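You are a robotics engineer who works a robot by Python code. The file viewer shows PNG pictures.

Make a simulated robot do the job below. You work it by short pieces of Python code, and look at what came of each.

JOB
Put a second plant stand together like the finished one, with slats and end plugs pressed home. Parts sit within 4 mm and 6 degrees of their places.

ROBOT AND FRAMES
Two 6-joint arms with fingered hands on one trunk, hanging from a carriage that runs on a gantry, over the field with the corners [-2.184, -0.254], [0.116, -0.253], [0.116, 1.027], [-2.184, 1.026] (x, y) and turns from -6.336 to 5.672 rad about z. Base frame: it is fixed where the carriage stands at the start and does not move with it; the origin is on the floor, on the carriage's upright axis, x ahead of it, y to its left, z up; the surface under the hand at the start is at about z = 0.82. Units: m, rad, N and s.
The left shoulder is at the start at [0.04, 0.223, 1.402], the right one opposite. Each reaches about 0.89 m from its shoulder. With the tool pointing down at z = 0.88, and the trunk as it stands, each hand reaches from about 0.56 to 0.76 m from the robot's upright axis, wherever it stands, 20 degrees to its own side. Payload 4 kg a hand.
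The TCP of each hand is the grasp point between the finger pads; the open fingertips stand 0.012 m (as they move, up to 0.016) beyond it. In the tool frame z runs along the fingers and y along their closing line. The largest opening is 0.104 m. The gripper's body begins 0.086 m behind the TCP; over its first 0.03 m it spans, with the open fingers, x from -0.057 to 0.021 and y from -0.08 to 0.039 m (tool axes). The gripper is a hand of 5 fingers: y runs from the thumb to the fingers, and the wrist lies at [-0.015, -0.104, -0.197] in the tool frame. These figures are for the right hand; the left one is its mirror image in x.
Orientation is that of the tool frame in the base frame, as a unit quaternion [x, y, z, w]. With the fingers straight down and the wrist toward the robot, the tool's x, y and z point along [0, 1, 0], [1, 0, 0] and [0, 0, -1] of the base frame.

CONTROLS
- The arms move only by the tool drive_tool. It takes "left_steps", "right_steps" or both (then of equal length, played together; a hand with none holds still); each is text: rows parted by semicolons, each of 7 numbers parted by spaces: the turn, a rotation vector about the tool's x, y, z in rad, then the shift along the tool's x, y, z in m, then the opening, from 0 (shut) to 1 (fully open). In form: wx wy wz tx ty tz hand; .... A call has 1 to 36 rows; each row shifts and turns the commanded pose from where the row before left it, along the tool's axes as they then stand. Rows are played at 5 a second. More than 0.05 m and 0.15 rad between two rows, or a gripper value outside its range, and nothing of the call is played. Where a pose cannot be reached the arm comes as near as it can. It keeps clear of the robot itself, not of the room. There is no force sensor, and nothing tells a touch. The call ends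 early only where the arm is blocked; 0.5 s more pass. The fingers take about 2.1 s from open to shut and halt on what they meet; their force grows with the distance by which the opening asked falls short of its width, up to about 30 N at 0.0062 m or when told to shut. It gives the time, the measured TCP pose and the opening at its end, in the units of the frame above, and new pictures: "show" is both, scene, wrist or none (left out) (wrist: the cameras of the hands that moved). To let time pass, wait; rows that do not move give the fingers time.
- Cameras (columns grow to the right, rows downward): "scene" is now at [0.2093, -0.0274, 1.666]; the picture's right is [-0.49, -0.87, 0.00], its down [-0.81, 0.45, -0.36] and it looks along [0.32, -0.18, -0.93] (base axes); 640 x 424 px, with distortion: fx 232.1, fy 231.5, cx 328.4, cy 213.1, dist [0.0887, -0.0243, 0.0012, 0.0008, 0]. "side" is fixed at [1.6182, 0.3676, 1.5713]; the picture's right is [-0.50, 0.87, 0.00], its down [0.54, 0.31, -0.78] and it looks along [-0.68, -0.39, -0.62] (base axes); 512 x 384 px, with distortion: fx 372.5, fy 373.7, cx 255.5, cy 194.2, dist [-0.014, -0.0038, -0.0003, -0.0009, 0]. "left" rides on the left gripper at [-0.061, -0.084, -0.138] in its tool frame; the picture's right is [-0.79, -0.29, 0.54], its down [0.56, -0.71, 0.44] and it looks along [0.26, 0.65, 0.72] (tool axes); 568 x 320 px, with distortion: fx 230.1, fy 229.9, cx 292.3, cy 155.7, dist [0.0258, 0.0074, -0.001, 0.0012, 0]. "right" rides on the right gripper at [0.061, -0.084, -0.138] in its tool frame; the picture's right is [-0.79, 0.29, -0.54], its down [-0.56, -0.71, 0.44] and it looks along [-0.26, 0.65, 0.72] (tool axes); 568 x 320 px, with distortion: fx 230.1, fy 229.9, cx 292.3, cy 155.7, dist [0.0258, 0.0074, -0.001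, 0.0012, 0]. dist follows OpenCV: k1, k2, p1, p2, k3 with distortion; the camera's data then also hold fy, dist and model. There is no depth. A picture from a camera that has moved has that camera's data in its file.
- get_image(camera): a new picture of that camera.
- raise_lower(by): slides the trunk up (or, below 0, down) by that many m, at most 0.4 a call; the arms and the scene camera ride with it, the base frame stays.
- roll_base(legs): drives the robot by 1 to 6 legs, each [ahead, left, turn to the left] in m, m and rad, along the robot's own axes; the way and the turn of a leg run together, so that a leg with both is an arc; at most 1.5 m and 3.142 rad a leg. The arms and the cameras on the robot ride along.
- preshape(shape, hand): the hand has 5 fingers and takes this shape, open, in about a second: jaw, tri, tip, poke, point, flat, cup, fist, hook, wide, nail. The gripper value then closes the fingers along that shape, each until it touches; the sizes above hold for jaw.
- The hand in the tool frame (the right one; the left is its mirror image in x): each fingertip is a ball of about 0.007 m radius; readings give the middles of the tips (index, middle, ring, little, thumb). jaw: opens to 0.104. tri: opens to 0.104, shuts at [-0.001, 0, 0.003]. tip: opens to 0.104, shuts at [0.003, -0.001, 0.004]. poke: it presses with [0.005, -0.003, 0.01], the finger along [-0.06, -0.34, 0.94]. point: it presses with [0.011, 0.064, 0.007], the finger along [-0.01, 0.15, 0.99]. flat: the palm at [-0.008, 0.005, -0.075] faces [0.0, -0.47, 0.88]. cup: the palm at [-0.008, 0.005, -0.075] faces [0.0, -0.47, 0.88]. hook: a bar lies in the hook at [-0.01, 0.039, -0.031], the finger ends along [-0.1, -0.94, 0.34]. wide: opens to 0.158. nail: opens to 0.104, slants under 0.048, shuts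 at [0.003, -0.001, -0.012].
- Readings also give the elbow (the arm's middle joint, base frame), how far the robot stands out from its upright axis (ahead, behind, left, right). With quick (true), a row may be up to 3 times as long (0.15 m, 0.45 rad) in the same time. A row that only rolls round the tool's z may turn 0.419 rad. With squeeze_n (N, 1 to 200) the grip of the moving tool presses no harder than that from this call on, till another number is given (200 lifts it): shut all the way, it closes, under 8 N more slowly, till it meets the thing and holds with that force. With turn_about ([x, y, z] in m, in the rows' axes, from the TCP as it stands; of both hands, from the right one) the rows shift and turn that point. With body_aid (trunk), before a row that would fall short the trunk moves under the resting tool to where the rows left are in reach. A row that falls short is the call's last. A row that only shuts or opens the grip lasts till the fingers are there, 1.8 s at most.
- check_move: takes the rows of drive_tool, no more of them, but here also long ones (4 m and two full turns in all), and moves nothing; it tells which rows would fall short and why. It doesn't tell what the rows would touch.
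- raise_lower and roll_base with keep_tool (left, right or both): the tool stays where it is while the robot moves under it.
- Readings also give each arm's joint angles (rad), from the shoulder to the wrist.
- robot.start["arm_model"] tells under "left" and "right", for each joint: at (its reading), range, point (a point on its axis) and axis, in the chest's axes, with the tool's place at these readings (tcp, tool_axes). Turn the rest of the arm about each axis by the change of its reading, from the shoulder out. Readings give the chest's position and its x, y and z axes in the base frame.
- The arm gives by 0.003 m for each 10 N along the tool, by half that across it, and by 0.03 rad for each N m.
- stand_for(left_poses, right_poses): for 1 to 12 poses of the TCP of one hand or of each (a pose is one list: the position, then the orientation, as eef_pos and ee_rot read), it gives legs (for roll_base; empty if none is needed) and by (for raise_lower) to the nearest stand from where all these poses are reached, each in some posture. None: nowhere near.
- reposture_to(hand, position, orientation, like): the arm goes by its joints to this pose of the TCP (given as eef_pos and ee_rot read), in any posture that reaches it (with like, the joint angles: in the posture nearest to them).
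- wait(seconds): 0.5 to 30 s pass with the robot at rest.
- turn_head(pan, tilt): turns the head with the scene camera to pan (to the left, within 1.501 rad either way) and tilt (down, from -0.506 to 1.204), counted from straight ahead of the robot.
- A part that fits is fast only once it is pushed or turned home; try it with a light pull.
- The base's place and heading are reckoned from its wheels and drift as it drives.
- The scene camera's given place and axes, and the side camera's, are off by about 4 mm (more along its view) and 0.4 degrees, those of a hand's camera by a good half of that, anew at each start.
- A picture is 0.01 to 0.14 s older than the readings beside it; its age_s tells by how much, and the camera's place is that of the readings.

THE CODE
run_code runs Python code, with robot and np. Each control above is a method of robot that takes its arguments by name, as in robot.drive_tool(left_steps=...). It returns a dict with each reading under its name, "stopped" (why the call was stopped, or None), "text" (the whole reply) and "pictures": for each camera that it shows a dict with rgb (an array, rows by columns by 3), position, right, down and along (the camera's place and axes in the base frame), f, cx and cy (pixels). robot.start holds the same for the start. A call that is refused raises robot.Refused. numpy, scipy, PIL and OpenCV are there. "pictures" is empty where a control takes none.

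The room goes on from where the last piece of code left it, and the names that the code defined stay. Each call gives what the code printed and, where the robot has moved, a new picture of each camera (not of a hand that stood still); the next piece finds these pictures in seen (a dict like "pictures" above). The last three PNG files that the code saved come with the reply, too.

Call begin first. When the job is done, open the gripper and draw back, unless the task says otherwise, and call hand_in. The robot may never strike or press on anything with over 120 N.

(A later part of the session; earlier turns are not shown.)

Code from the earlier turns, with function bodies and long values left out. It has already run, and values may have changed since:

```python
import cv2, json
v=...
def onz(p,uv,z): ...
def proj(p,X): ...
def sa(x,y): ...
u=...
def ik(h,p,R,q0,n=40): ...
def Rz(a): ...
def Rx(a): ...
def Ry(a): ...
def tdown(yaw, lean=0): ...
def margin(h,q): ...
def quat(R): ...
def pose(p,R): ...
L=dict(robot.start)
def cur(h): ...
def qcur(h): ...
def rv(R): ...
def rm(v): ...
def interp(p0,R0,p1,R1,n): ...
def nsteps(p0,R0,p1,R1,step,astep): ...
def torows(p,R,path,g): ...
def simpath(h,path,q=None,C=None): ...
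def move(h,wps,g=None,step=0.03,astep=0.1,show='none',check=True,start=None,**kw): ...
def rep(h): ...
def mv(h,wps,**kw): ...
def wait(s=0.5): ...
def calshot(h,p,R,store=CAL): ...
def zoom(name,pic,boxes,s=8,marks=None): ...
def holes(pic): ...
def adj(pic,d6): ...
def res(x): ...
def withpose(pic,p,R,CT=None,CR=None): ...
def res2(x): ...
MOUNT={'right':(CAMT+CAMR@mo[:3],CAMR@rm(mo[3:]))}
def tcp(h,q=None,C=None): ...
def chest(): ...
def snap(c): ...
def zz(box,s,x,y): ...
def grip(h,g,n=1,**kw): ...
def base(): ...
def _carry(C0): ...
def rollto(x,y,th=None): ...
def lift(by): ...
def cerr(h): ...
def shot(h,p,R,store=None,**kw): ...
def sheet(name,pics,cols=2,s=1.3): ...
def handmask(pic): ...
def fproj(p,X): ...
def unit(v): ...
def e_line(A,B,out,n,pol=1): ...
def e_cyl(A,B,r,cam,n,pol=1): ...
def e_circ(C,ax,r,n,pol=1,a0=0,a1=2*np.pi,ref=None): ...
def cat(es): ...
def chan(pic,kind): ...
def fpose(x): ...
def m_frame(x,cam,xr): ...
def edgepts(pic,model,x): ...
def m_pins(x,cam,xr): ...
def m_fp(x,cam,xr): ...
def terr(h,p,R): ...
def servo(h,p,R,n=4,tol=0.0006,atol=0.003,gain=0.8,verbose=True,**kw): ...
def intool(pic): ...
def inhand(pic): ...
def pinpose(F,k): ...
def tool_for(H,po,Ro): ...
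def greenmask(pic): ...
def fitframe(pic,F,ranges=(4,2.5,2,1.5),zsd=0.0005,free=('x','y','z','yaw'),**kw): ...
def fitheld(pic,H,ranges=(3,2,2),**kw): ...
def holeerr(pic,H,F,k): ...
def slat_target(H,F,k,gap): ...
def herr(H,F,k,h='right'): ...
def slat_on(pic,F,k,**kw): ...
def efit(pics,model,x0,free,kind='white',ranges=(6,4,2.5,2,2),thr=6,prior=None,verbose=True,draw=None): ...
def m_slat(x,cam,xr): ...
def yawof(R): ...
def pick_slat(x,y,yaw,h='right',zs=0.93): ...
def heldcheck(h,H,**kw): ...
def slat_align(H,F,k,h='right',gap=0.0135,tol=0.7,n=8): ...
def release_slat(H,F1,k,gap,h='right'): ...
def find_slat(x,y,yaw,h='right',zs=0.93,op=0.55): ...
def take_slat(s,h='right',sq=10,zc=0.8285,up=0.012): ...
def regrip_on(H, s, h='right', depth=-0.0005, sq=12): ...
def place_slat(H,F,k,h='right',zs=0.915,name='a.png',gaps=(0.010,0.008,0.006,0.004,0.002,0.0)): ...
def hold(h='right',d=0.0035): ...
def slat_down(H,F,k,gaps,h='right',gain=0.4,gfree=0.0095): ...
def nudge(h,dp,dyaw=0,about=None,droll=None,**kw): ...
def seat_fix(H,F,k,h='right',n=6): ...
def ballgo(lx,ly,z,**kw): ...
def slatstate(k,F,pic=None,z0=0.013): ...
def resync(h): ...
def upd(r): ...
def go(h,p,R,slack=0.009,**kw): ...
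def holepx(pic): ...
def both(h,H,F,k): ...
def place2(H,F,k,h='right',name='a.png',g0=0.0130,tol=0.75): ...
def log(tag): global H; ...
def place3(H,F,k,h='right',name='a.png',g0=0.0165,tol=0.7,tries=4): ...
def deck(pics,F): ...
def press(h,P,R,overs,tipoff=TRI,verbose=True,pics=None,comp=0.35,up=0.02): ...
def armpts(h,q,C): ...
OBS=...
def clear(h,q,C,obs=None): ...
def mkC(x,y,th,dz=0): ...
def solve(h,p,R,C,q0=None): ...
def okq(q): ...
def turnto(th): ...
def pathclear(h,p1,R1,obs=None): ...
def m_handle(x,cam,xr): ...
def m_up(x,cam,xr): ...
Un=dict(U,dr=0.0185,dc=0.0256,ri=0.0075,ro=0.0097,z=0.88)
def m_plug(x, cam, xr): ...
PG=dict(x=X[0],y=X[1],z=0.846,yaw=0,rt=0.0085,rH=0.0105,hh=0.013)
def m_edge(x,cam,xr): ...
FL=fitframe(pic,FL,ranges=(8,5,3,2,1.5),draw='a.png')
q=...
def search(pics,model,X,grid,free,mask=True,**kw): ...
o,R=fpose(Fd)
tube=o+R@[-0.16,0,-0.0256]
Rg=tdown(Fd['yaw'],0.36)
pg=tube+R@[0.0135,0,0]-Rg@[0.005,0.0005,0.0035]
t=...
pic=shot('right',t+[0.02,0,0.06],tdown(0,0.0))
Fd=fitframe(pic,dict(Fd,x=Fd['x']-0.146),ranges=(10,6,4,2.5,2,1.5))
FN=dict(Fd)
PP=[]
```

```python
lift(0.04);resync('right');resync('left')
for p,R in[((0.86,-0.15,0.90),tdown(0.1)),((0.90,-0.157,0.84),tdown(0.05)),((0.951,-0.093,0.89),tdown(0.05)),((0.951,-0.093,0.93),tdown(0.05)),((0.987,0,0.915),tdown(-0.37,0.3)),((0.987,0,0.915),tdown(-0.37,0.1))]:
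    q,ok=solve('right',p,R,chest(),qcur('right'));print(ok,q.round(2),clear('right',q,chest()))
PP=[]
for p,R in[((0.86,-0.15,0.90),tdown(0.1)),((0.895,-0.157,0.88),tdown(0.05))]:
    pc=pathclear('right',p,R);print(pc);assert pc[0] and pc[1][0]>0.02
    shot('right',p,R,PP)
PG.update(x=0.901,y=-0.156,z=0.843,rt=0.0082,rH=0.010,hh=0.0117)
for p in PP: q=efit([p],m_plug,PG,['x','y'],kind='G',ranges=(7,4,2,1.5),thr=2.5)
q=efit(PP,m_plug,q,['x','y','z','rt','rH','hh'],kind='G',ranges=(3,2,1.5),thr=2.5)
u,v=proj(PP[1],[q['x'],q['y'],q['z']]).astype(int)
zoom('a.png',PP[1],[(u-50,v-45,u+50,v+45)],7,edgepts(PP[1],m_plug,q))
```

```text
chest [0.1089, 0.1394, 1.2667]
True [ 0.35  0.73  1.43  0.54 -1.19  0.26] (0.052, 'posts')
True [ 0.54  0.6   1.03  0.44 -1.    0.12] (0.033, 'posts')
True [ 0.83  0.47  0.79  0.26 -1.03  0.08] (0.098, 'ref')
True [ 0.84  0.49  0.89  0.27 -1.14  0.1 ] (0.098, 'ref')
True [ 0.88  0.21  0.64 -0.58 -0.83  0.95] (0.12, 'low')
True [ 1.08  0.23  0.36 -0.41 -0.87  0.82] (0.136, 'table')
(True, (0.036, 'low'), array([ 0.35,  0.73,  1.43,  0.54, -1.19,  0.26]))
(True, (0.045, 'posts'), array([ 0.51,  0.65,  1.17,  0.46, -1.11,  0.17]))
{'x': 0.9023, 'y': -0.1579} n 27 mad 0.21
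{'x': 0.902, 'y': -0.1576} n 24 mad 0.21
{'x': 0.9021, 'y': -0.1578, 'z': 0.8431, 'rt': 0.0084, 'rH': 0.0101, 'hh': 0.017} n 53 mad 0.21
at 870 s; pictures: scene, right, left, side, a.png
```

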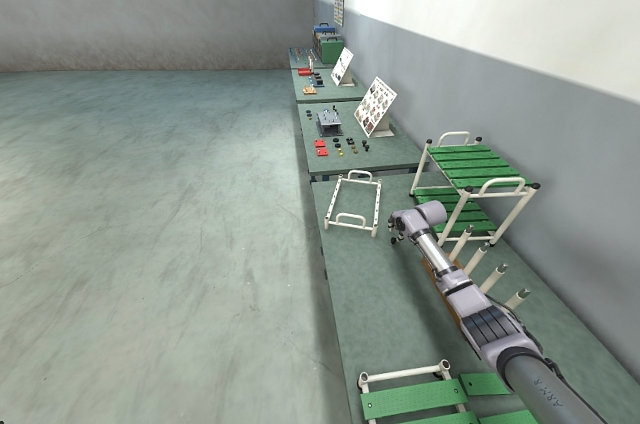

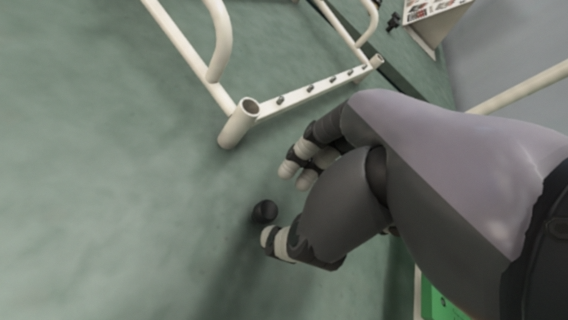

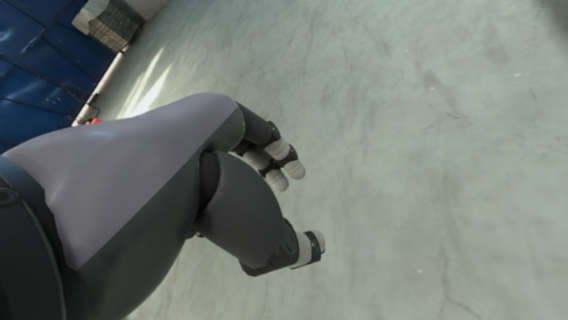

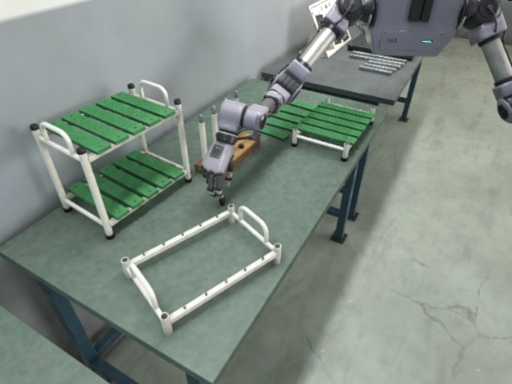

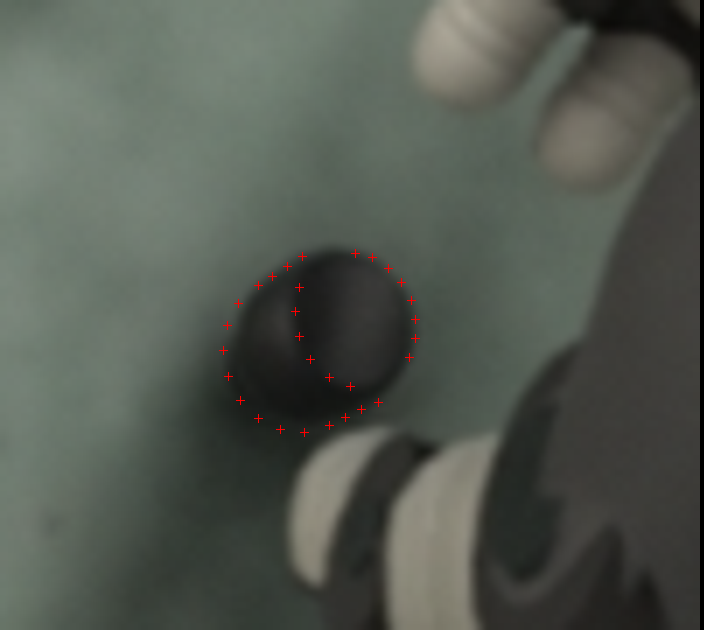

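```python
PQ=np.array([q['x'],q['y'],0.843]);Rg=tdown(0.05)
PLUG_T=np.array([-0.0012,0.0005,-0.0035])  # top centre of the plug in the tool frame
pg=PQ-Rg@PLUG_T
servo('right',pg+[0,0,0.022],Rg,n=3,gain=0.7,step=0.008)
pic=snap('right');q2=efit([pic],m_plug,dict(q,hh=0.0117),['x','y'],kind='G',ranges=(3,2,1.5),thr=2.5)
servo('right',pg,Rg,n=3,gain=0.6,step=0.004)
pa=snap('right')
grip('right',0.0,3,squeeze_n=8);print(L['right_opening'],L['right_fingertips'])
pb=snap('right')
go('right',pg+[0,0,0.008],Rg,step=0.003);wait(1.0);print(L['right_opening'],L['right_fingertips'])
pc=snap('right')
sheet('a.png',[np.clip(cv2.resize(p['rgb'][150:260,240:340],None,fx=5,fy=5,interpolation=cv2.INTER_CUBIC)*1.5,0,255).astype(np.uint8) for p in(pa,pb,pc)],3,1)
```

```text
servo [-0.3  0.1 -0.7  1.9  2.7  4. ]
 servo [ 0.9  0.2 -0.6  2.3 -5.6 -5.7]
 servo [ 0.6 -0.1 -0.1 -1.4 -0.8  0.9]
{'x': 0.9022, 'y': -0.1574} n 18 mad 0.12
 servo [ 0.6 -0.2 -0.2 -2.3 -1.3  0.9]
0.0148 [[0.0061, 0.0127, 0.0044], [-0.0097, 0.012, 0.0047], [-0.0256, -0.0071, -0.0611], [-0.0418, -0.0095, -0.0662], [-0.0011, -0.0169, 0.0031]]
0.0128 [[0.0061, 0.0127, 0.0044], [-0.0097, 0.012, 0.0047], [-0.0265, -0.0042, -0.0655], [-0.0437, -0.0069, -0.07], [0.0011, -0.016, 0.0025]]
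at 880 s; pictures: scene, right, side, a.png
```

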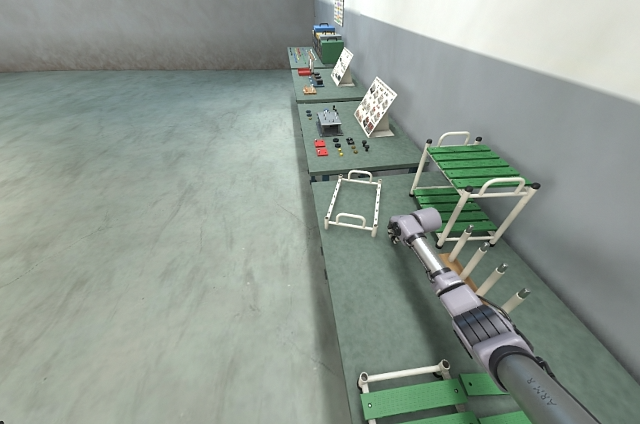

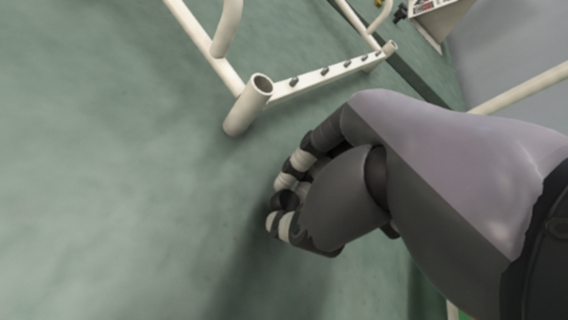

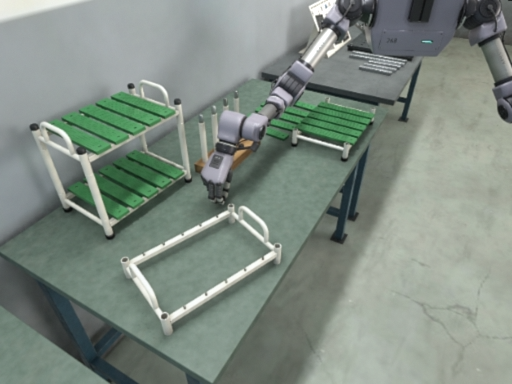

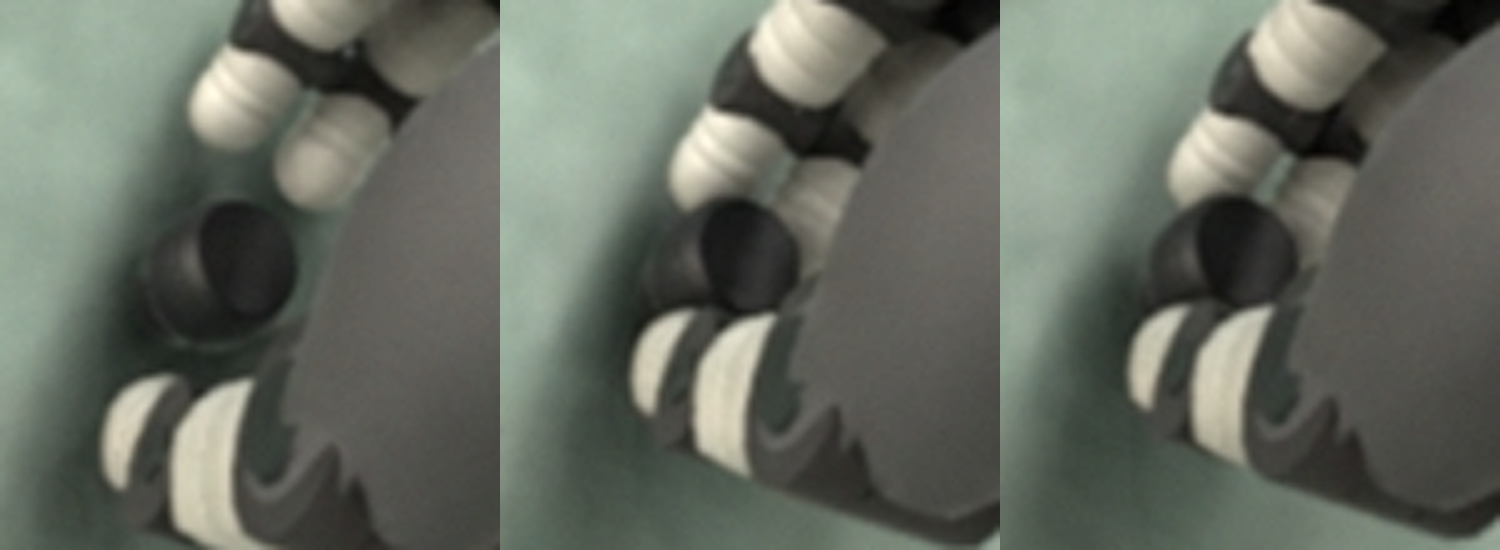

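```python
def tool_ray(h,uv,zt):
    q=withpose(dict(pc),np.zeros(3),np.eye(3),*MOUNT[h]);return onz(q,uv,zt)
PT=tool_ray('right',(288.9,199.5),-0.0038);print(PT,tool_ray('right',(289.3,200.9),-0.0038))
Un.update(x=1.1365,y=-0.0575,yaw=-0.368,z=0.8795)
def sock(Fm,sx,sy):
    o,R=fpose(Fm);return o+R@[sx*0.16,sy*0.1,0]
def fitup(pic,Um,ranges=(5,3,2,1.5),zsd=0.001,free=('x','y','z','yaw'),**kw):
    return efit([dict(pic,mask=greenmask(pic))],m_up,Um,list(free),ranges=ranges,prior={'z':zsd},**kw)
def m_rim(x,cam,xr):
    C=np.array([x['x'],x['y'],x['z']]);Z=np.array([0,0,1.]);rf=(cam-np.array([xr['x'],xr['y'],xr['z']]))*[1,1,0]
    return [e_circ(C,Z,0.0075,20,-1),e_circ(C,Z,0.0097,10,1,np.pi*.55,np.pi*1.45,rf)]+e_cyl(C-Z*0.003,C-Z*0.012,0.0097,cam,4)
go('right',[pg[0],pg[1],0.925],Rg,step=0.015)
sk=sock(Un,-1,-1)
go('right',[sk[0]-0.012,sk[1]-0.02,0.925],Rg,step=0.012);wait(0.5)
pic=snap('right');U1=fitup(pic,Un);sk=sock(U1,-1,-1);print(sk)
r1=efit([pic],m_rim,dict(x=sk[0],y=sk[1],z=sk[2]),['x','y'],ranges=(3,2,1.5))
zoom('a.png',pic,[(190,120,340,270)],6,edgepts(pic,m_rim,r1))
```

```text
[ 0.0004  0.0001 -0.0038] [-0.0003 -0.0007 -0.0038]
{'x': 1.1355, 'y': -0.0569, 'z': 0.8781, 'yaw': -0.3671} n 298 mad 0.40
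[ 0.9503 -0.0928  0.8781]
{'x': 0.9496, 'y': -0.0925} n 33 mad 0.19
at 884 s; pictures: scene, right, side, a.png
```

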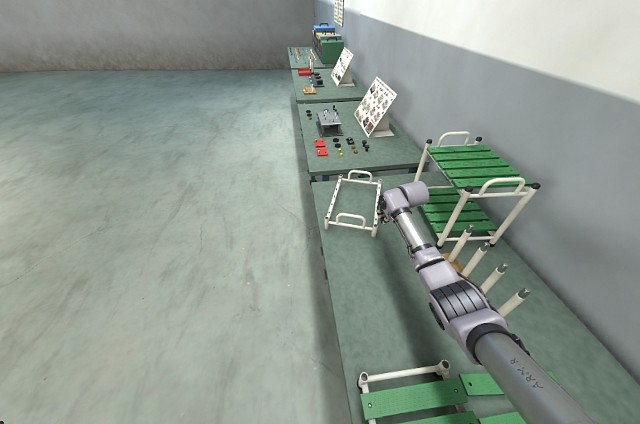

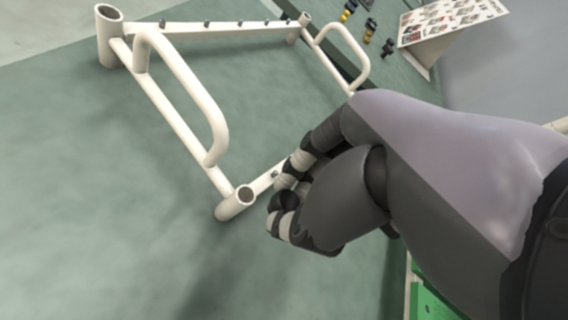

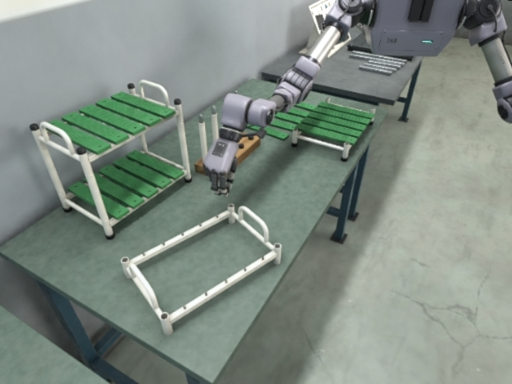

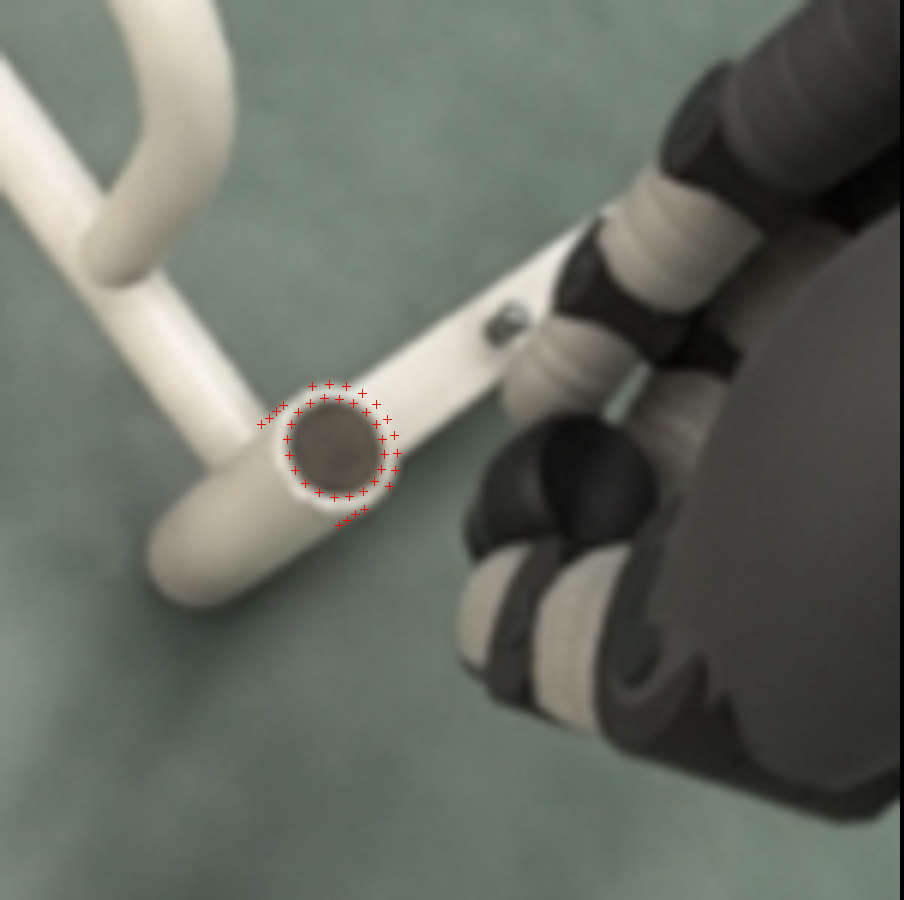

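```python
PT=np.array([0.0002,-0.0002,-0.0038]);sk=np.array([r1['x'],r1['y'],0.8785])
def plug_t(sk,gap): return sk+[0,0,0.0117+gap]-Rg@PT
go('right',plug_t(sk,0.024),Rg,step=0.008)
servo('right',plug_t(sk,0.016),Rg,n=5,gain=0.6,tol=0.0005,atol=0.006,step=0.003)
pic=snap('right');U2=fitup(pic,U1,zsd=0.0005);print((sock(U2,-1,-1)-sock(U1,-1,-1))*1000);PI=[pic]
for gap in(0.012,0.009,0.006,0.003,0.0,-0.002):
    t=plug_t(sk,gap);go('right',t,Rg,step=0.002);wait(0.5);e=terr('right',t,Rg);print(gap,(e*1000).round(1),L['right_opening']);PI.append(snap('right'))
    if e[2]>0.0022: break
sheet('a.png',[np.clip(cv2.resize(p['rgb'][160:250,230:320],None,fx=5,fy=5,interpolation=cv2.INTER_CUBIC)*1.2,0,255).astype(np.uint8) for p in(PI[0],PI[len(PI)//2],PI[-1])],3,1)
```

```text
servo [-0.5  0.7 -0.9 -2.6  1.2  0. ]
 servo [-0.1  1.  -0.1 -2.4 -0.7  0.6]
 servo [-0.  -0.1  0.3 -1.7 -1.1 -0.5]
{'x': 1.1366, 'y': -0.0571, 'z': 0.8804, 'yaw': -0.3683} n 257 mad 0.37
[ 1.0473 -0.0159  2.2704]
0.012 [-0.3 -0.5  1.7 -1.3 -1.3  0.2] 0.0114
0.009 [ 1.2 -1.9  3.8 -3.2 -3.7 -0.6] 0.0118
at 891 s; pictures: scene, right, side, a.png
```

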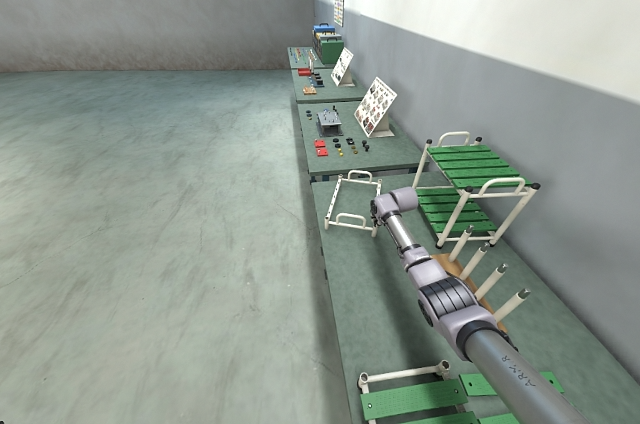

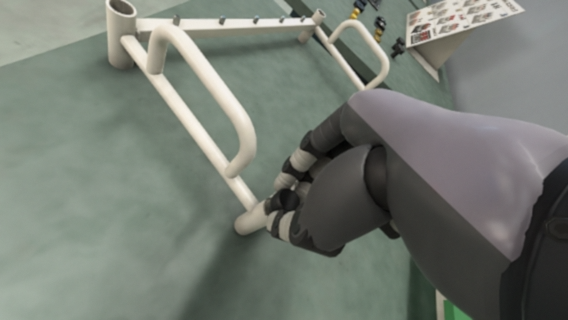

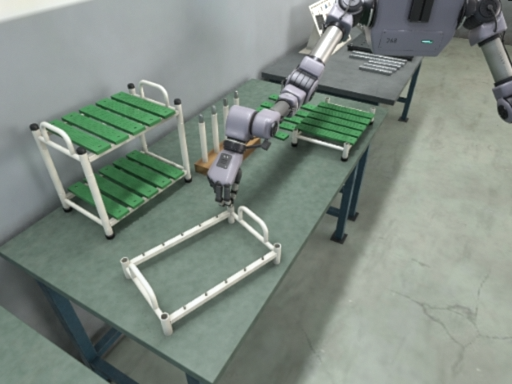

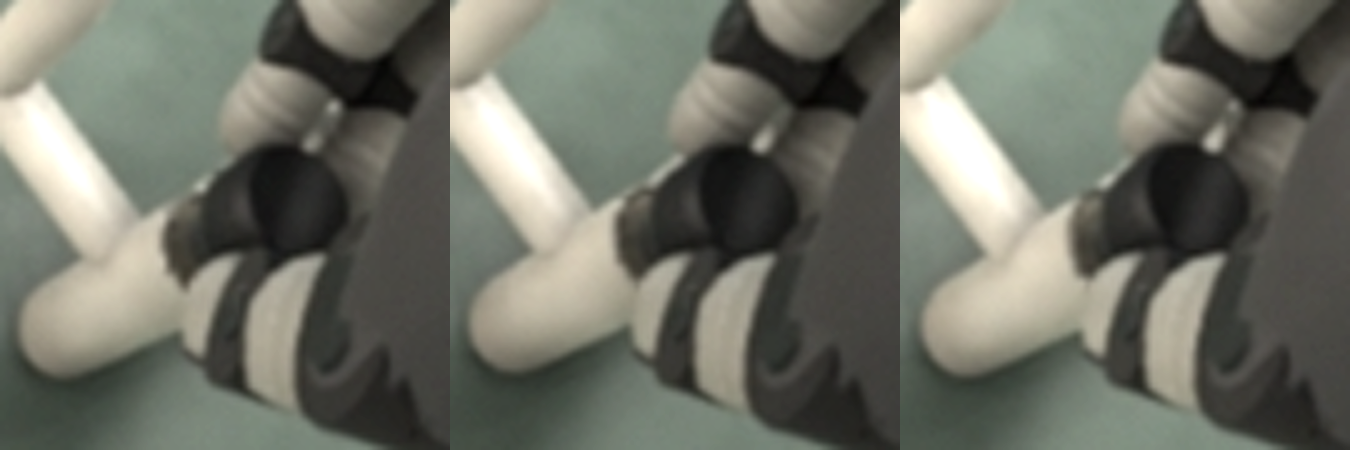

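```python
go('right',plug_t(sk,0.0165),Rg,step=0.003);wait(0.5);pic=snap('right')
def circ3(C,r,R=np.eye(3),n=24):
    t=np.linspace(0,2*np.pi,n,endpoint=False);return C+np.c_[r*np.cos(t),r*np.sin(t),0*t]@R.T
def bigzoom(p,box,s=14,g=0.6,sets=()):
    im=cv2.resize(p['rgb'][box[1]:box[3],box[0]:box[2]],None,fx=s,fy=s,interpolation=cv2.INTER_CUBIC)
    im=(255*(im/255.)**g).astype(np.uint8)
    for P,col in sets:
        for u,v in fproj(p,np.array(P)): cv2.circle(im,(int((u-box[0]+.5)*s),int((v-box[1]+.5)*s)),2,col,-1)
    return im
def plugsets(p,PT):
    pT,RT=p['tcp'];top=pT+RT@PT
    return [(circ3(top,0.0083),(0,255,0)),(circ3(top-[0,0,0.0117],0.010),(0,255,255)),(circ3(top-[0,0,0.024],0.0065),(255,255,0))]
box=(252,180,304,224)
sheet('a.png',[bigzoom(pa,box,sets=plugsets(pa,np.array([-0.0003,-0.0007,-0.0038]))),bigzoom(pc,box,sets=plugsets(pc,PT)),bigzoom(pic,box),bigzoom(pic,box,sets=plugsets(pic,PT)+[(circ3(sk,0.0075),(255,0,0))])],2,1)
```

```text
at 892 s; pictures: scene, right, side, a.png
```

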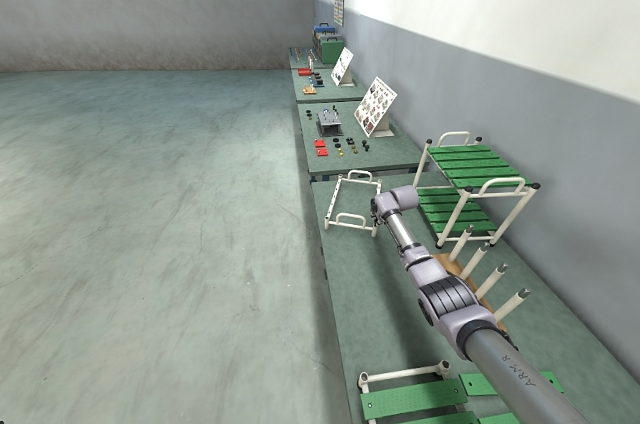

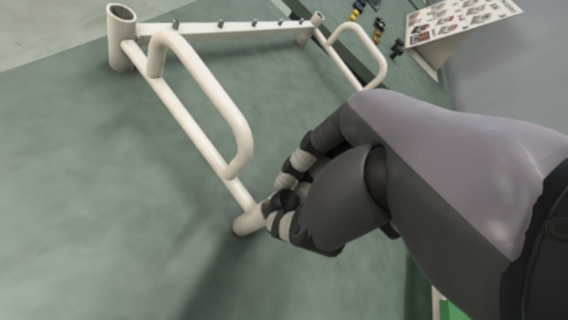

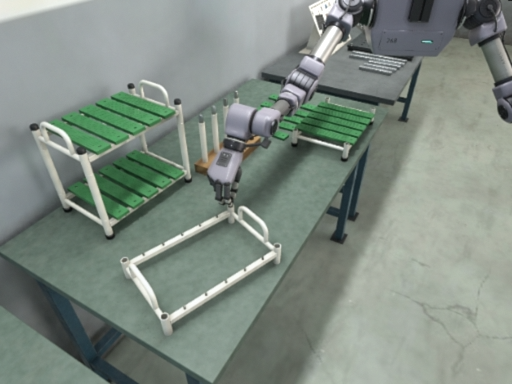

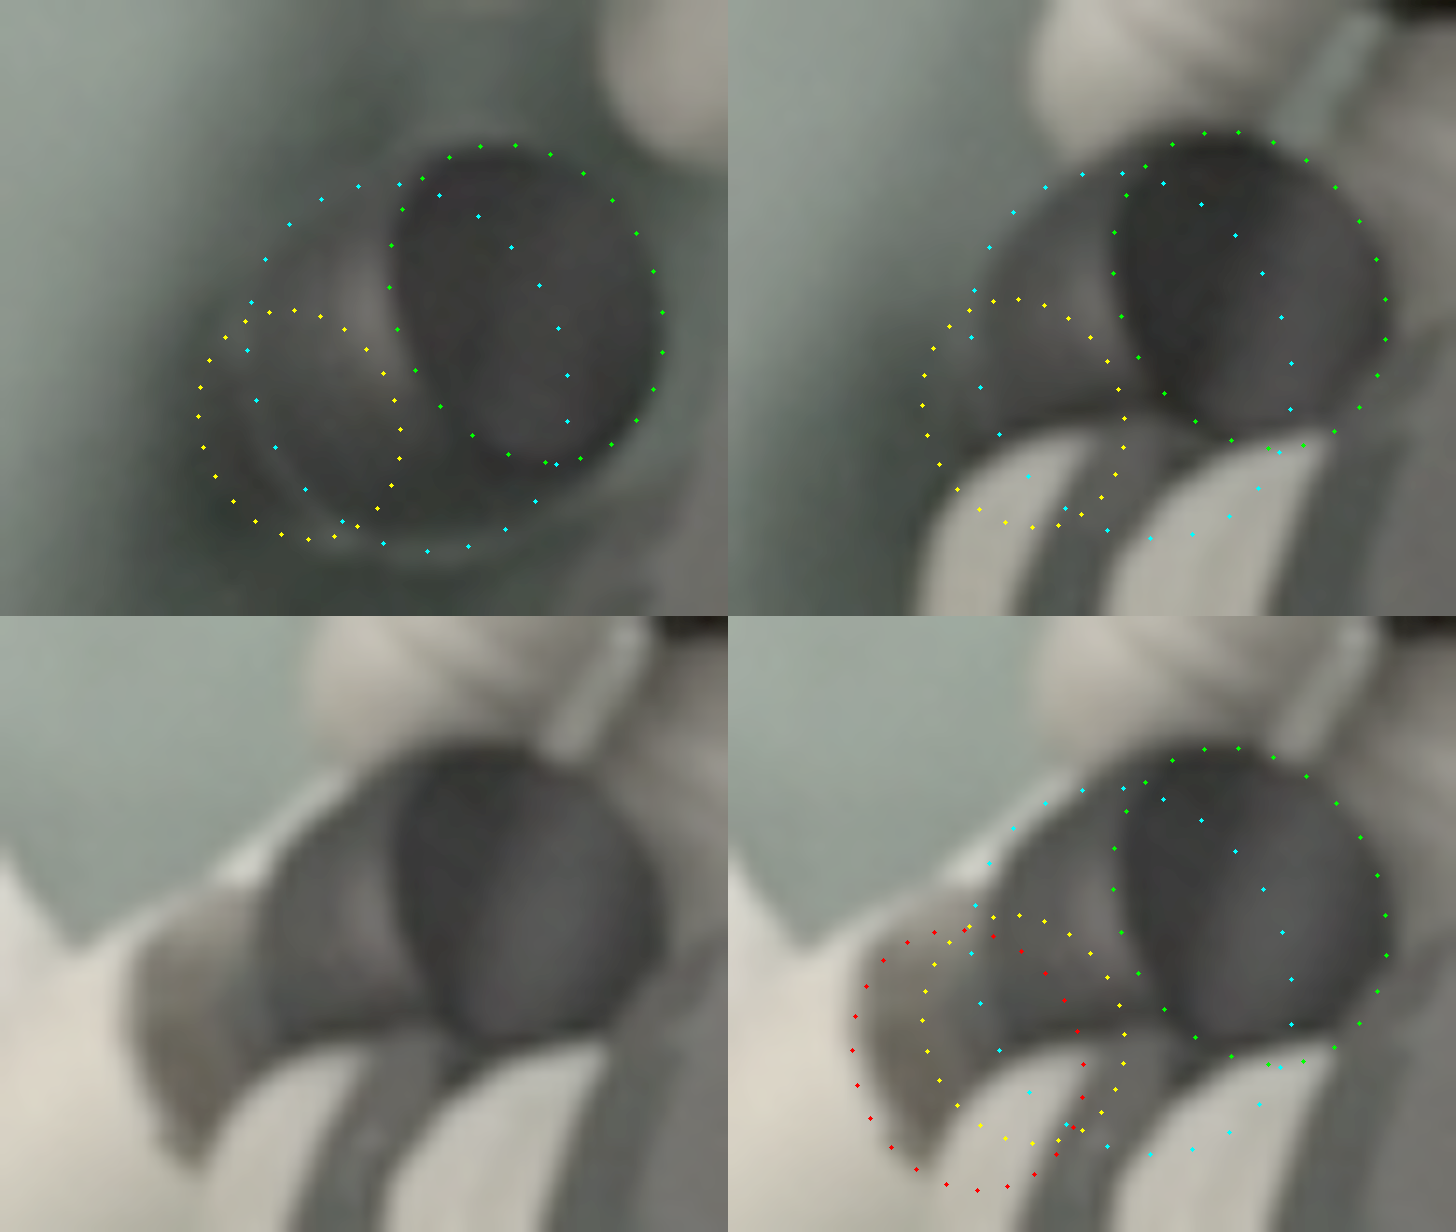

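```python
def try_in(off,gaps=(0.013,0.010,0.007,0.004,0.001,-0.001),lim=0.0024):
    off=np.r_[off,0]
    servo('right',plug_t(sk,0.0165)+off,Rg,n=3,gain=0.6,tol=0.0006,atol=0.006,step=0.002,verbose=False)
    for gap in gaps:
        t=plug_t(sk,gap)+off;go('right',t,Rg,step=0.0015);wait(0.5);e=terr('right',t,Rg);print(gap,(e*1000).round(1),L['right_opening'])
        if e[2]>lim: break
    return gap+e[2]
g=try_in([0.0003,0.0024]);print(g);pic=snap('right')
sheet('a.png',[bigzoom(pic,(240,170,310,235),10)],1,1)
```

```text
0.013 [ 0.1 -0.3 -0.1 -2.1  0.7  0.4] 0.0117
0.01 [ 0.6 -0.4  1.7 -0.4 -2.3 -0.7] 0.0117
0.007 [ 1.7 -1.3  2.9  1.4  2.8  0.4] 0.0116
0.009889725907651685
at 900 s; pictures: scene, right, side, a.png
```

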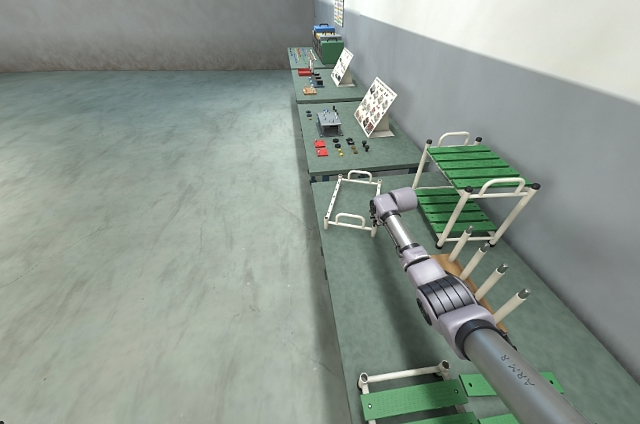

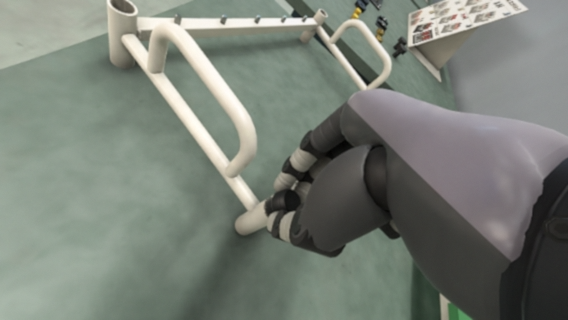

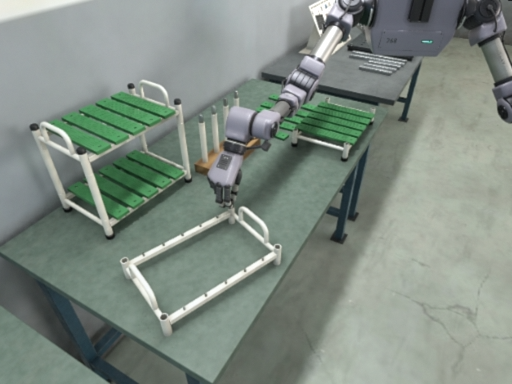

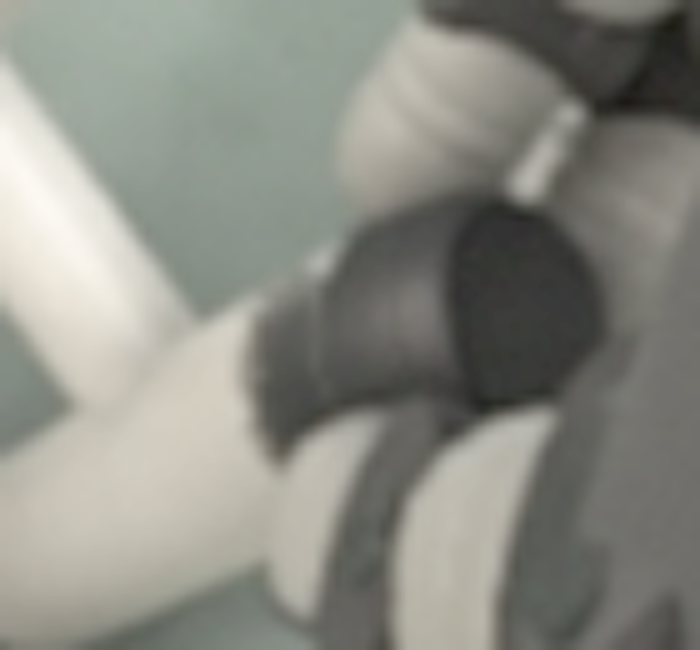

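```python
def wiggle(c,rad,gapcmd,n=6,h='right',R=None,tf=None):
    tf=tf or (lambda g:plug_t(sk,g));R=Rg if R is None else R
    for a in np.arange(n)*2*np.pi/n:
        t=tf(gapcmd)+np.r_[c[0]+rad*np.cos(a),c[1]+rad*np.sin(a),0];go(h,t,R,step=0.002);wait(0.5)
        e=terr(h,tf(0),R);print(' w',(e[:3]*1000).round(1),L[h+'_opening'])
        if e[2]<gapcmd+0.0012: return e
    return e
go('right',plug_t(sk,0.0075)+[-0.001,0.0045,0],Rg,step=0.0015);wait(0.5);print((terr('right',plug_t(sk,0),Rg)*1000).round(1));p1_=snap('right')
e=wiggle((-0.001,0.004),0.002,0.006);p2_=snap('right')
sheet('a.png',[bigzoom(p,(240,170,310,235),10) for p in(p1_,p2_)],2,1)
```

```text
[0.2 4.8 8.1 0.  2.6 1.1]
 w [1.7 2.8 5.8] 0.0113
at 903 s; pictures: scene, right, side, a.png
```

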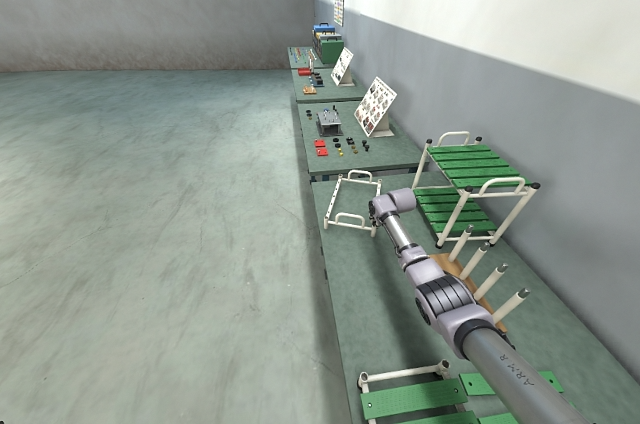

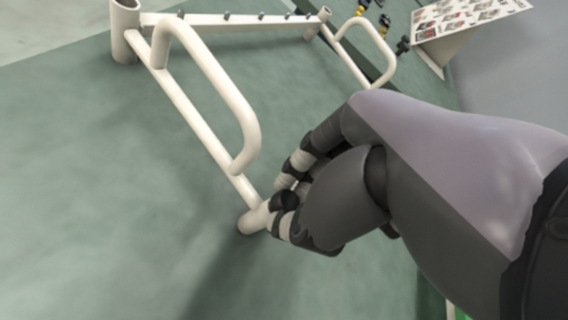

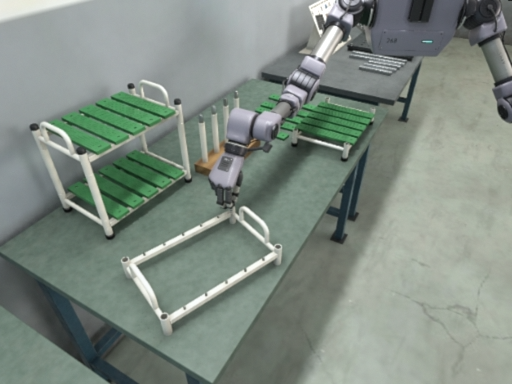

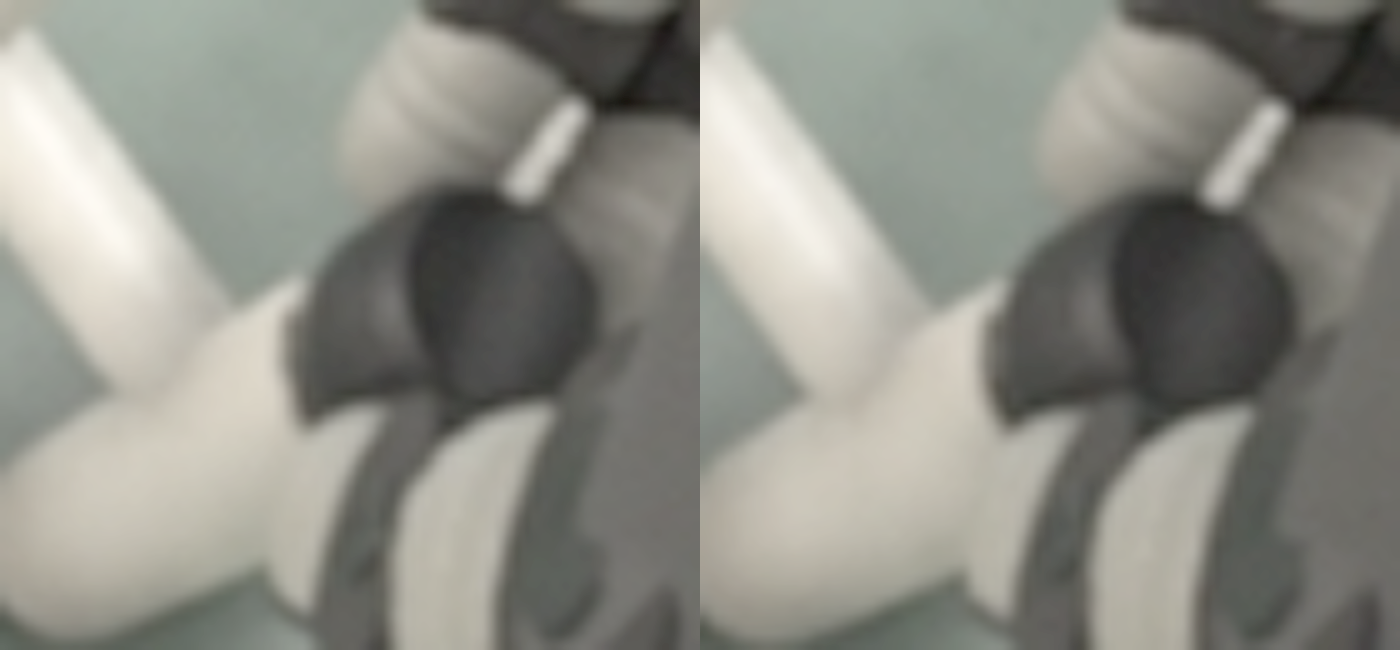

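```python
off=np.array([0.001,0.0025,0])
for gap in(0.003,0.0,-0.002):
    t=plug_t(sk,gap)+off;go('right',t,Rg,step=0.0015);wait(0.5);e=terr('right',t,Rg);print(gap,(e*1000).round(1),L['right_opening'])
    if e[2]>0.003: break
go('right',plug_t(sk,0.001)+off,Rg,step=0.002);grip('right',0.3,2)
go('right',plug_t(sk,0.035)+off,Rg,step=0.008)
pic=shot('right',plug_t(sk,0.04)+[-0.03,-0.03,0],Rg)
U2=fitup(pic,U1);s2=sock(U2,-1,-1)
u,v=proj(pic,s2).astype(int)
sheet('a.png',[bigzoom(pic,(u-30,v-30,u+35,v+30),10,sets=[(circ3(s2+[0,0,0.0117],0.0083),(0,255,0)),(circ3(s2,0.01),(255,0,0))])],1,1)
```

```text
0.003 [ 0.5 -1.1 -0.3 -0.5  6.8  0.1] 0.0113
0.0 [ 1.4 -1.2  1.5 -0.9  3.8  0.4] 0.0113
-0.002 [ 2.2 -1.4  2.7 -2.8  2.9  0.2] 0.0125
{'x': 1.1383, 'y': -0.0551, 'z': 0.8807, 'yaw': -0.372} n 256 mad 0.34
at 912 s; pictures: scene, right, side, a.png
```

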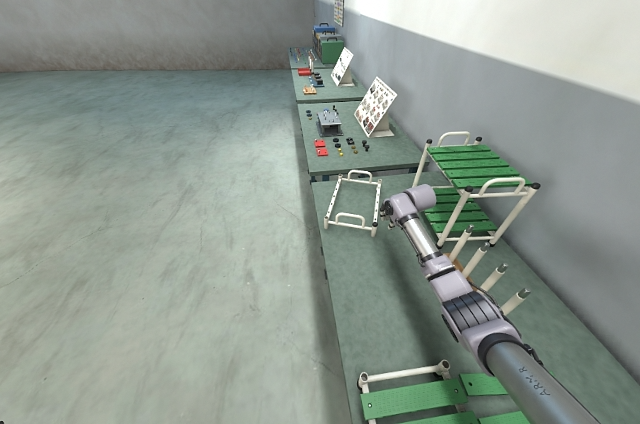

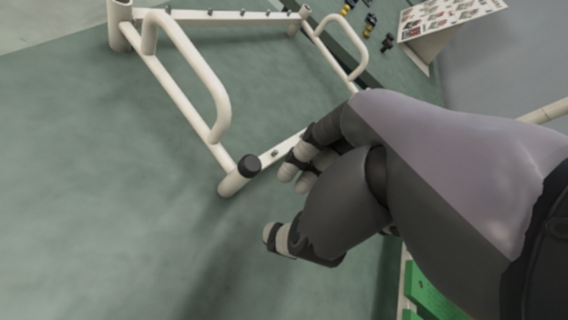

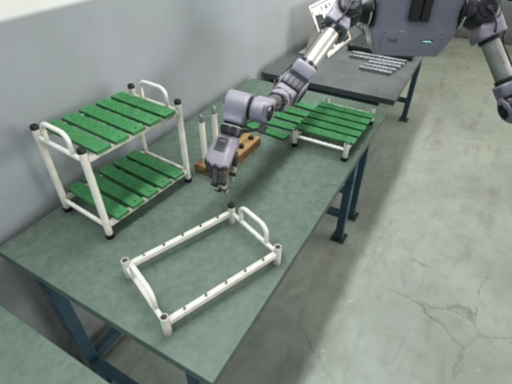

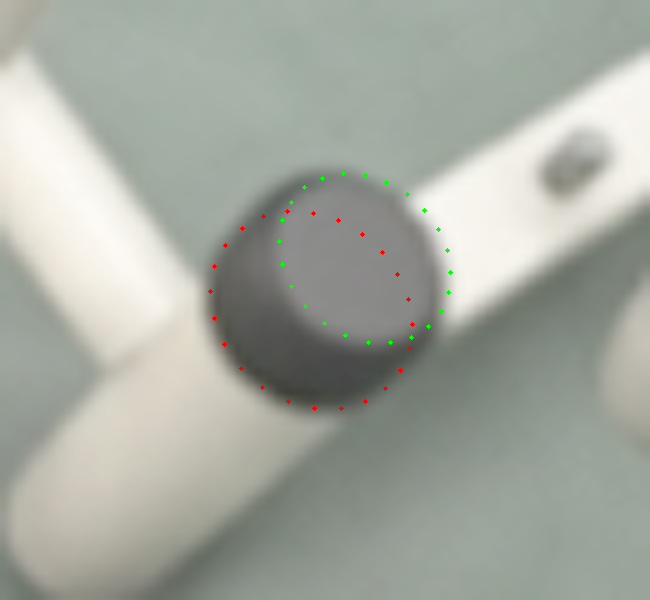

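```python
lift(-0.02);resync('right');resync('left');grip('right',0.38)
o,R=fpose(U2);bar=o+R@[-0.16,0,0.0346];Rg=tdown(U2['yaw'],0.25)
pg=bar-Rg@[-0.001,0,0.001]
go('right',[0.93,-0.08,0.975],tdown(-0.15,0.15),step=0.02)
print(pathclear('right',pg+[0,0,0.035],Rg),solve('right',pg,Rg,chest(),qcur('right')))
servo('right',pg+[0,0,0.035],Rg,n=2,gain=0.7,step=0.02)
pic=snap('right');U2=fitup(pic,U2);o,R=fpose(U2);bar=o+R@[-0.16,0,0.0346];pg=bar-Rg@[-0.001,0,0.001]
go('right',pg,Rg,step=0.006);wait(0.5);print((terr('right',pg,Rg)*1000).round(1))
grip('right',0.0,2,squeeze_n=20);print(L['right_opening'],L['right_fingertips'])
for p,yw in(((0.95,-0.005),-0.33),((0.88,-0.03),-0.2),((0.80,-0.04),-0.1)):
    t=np.r_[p,pg[2]+0.003];pc=pathclear('right',t,tdown(yw,0.25));print(pc)
    if not(pc[0] and pc[1][0]>0.01): break
    go('right',t,tdown(yw,0.25),step=0.006,astep=0.015);wait(0.5);print((terr('right',t,tdown(yw,0.25))*1000).round(1),L['right_opening'])
```

```text
chest [0.1106, 0.1395, 1.2497]
(True, (0.078, 'low'), array([ 0.94,  0.22,  0.74, -0.47, -1.  ,  0.8 ])) (array([ 0.9241,  0.213 ,  0.6456, -0.5131, -0.9058,  0.8721]), True)
 servo [-0.8 -0.2 -0.2  0.7 -7.7  0.8]
 servo [-0.1  0.4 -0.5  2.2  0.4  2.5]
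{'x': 1.1387, 'y': -0.0558, 'z': 0.8801, 'yaw': -0.371} n 215 mad 0.28
[1.5 1.8 1.5 3.  0.2 0.9]
0.0068 [[0.0056, 0.0094, 0.0041], [-0.0097, 0.0091, 0.0038], [-0.0268, -0.0079, -0.0588], [-0.0424, -0.0098, -0.0644], [0.0001, -0.0124, 0.0023]]
(True, (0.065, 'low'), array([ 0.73,  0.23,  1.03, -0.4 , -1.06,  0.75]))
[ 1.  -0.7 -1.1  0.2 -3.6  1.9] 0.0056
(True, (0.014, 'low'), array([ 0.45,  0.33,  1.49, -0.19, -1.2 ,  0.62]))
[ 1.9  1.7  6.7 -1.1 -8.3 -0.5] 0.0027
(True, (-0.009, 'low'), array([ 0.18,  0.42,  1.87, -0.07, -1.29,  0.63]))
at 928 s; pictures: scene, right, left, side
```

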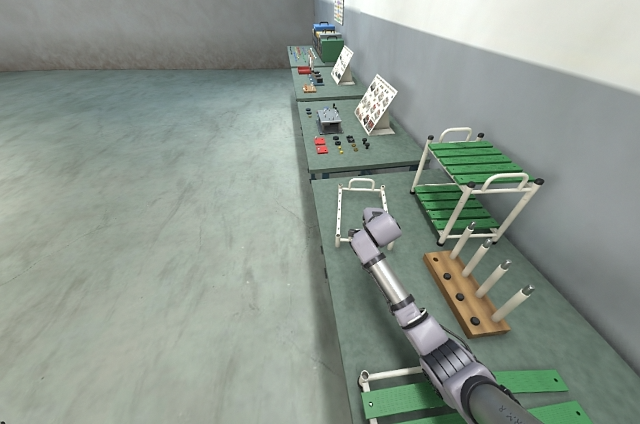

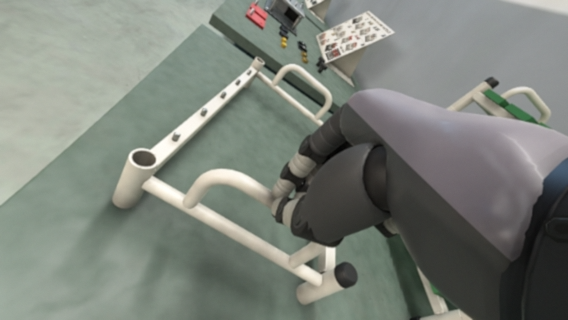

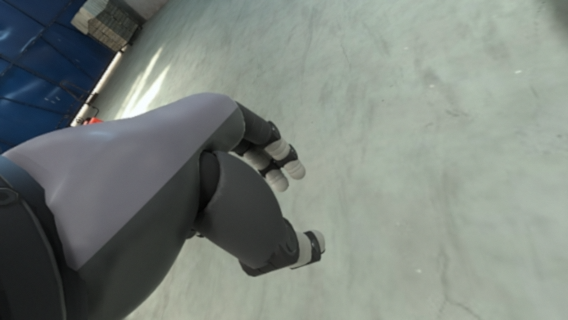

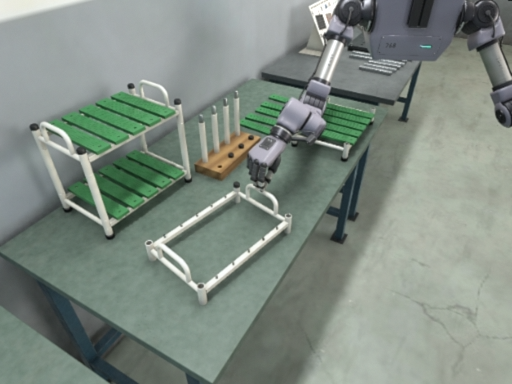

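```python
t=tcp('right')[0];go('right',t+[0,0,-0.002],tdown(-0.2,0.25),step=0.003);grip('right',0.38,2)
go('right',t+[0,0,0.035],tdown(-0.2,0.25),step=0.01)
lift(0.06);resync('right');resync('left')
pic=shot('right',t+[0,0,0.045],tdown(-0.2,0.2))
U3=search([pic],m_up,dict(U2,x=1.04,z=0.88),[dict(y=-0.03+0.16*yw,yaw=yw,x=x) for yw in(-0.3,-0.22,-0.15) for x in(1.03,1.04,1.05)],['x','y','yaw'])
U3=fitup(pic,U3,draw='a.png')
```

```text
chest [0.1097, 0.1392, 1.3095]
{'x': 1.0439, 'y': -0.0642, 'yaw': -0.2144} 214 0.46
{'x': 1.043, 'y': -0.0643, 'z': 0.8817, 'yaw': -0.2143} n 211 mad 0.28
at 934 s; pictures: scene, right, left, side, a.png
```

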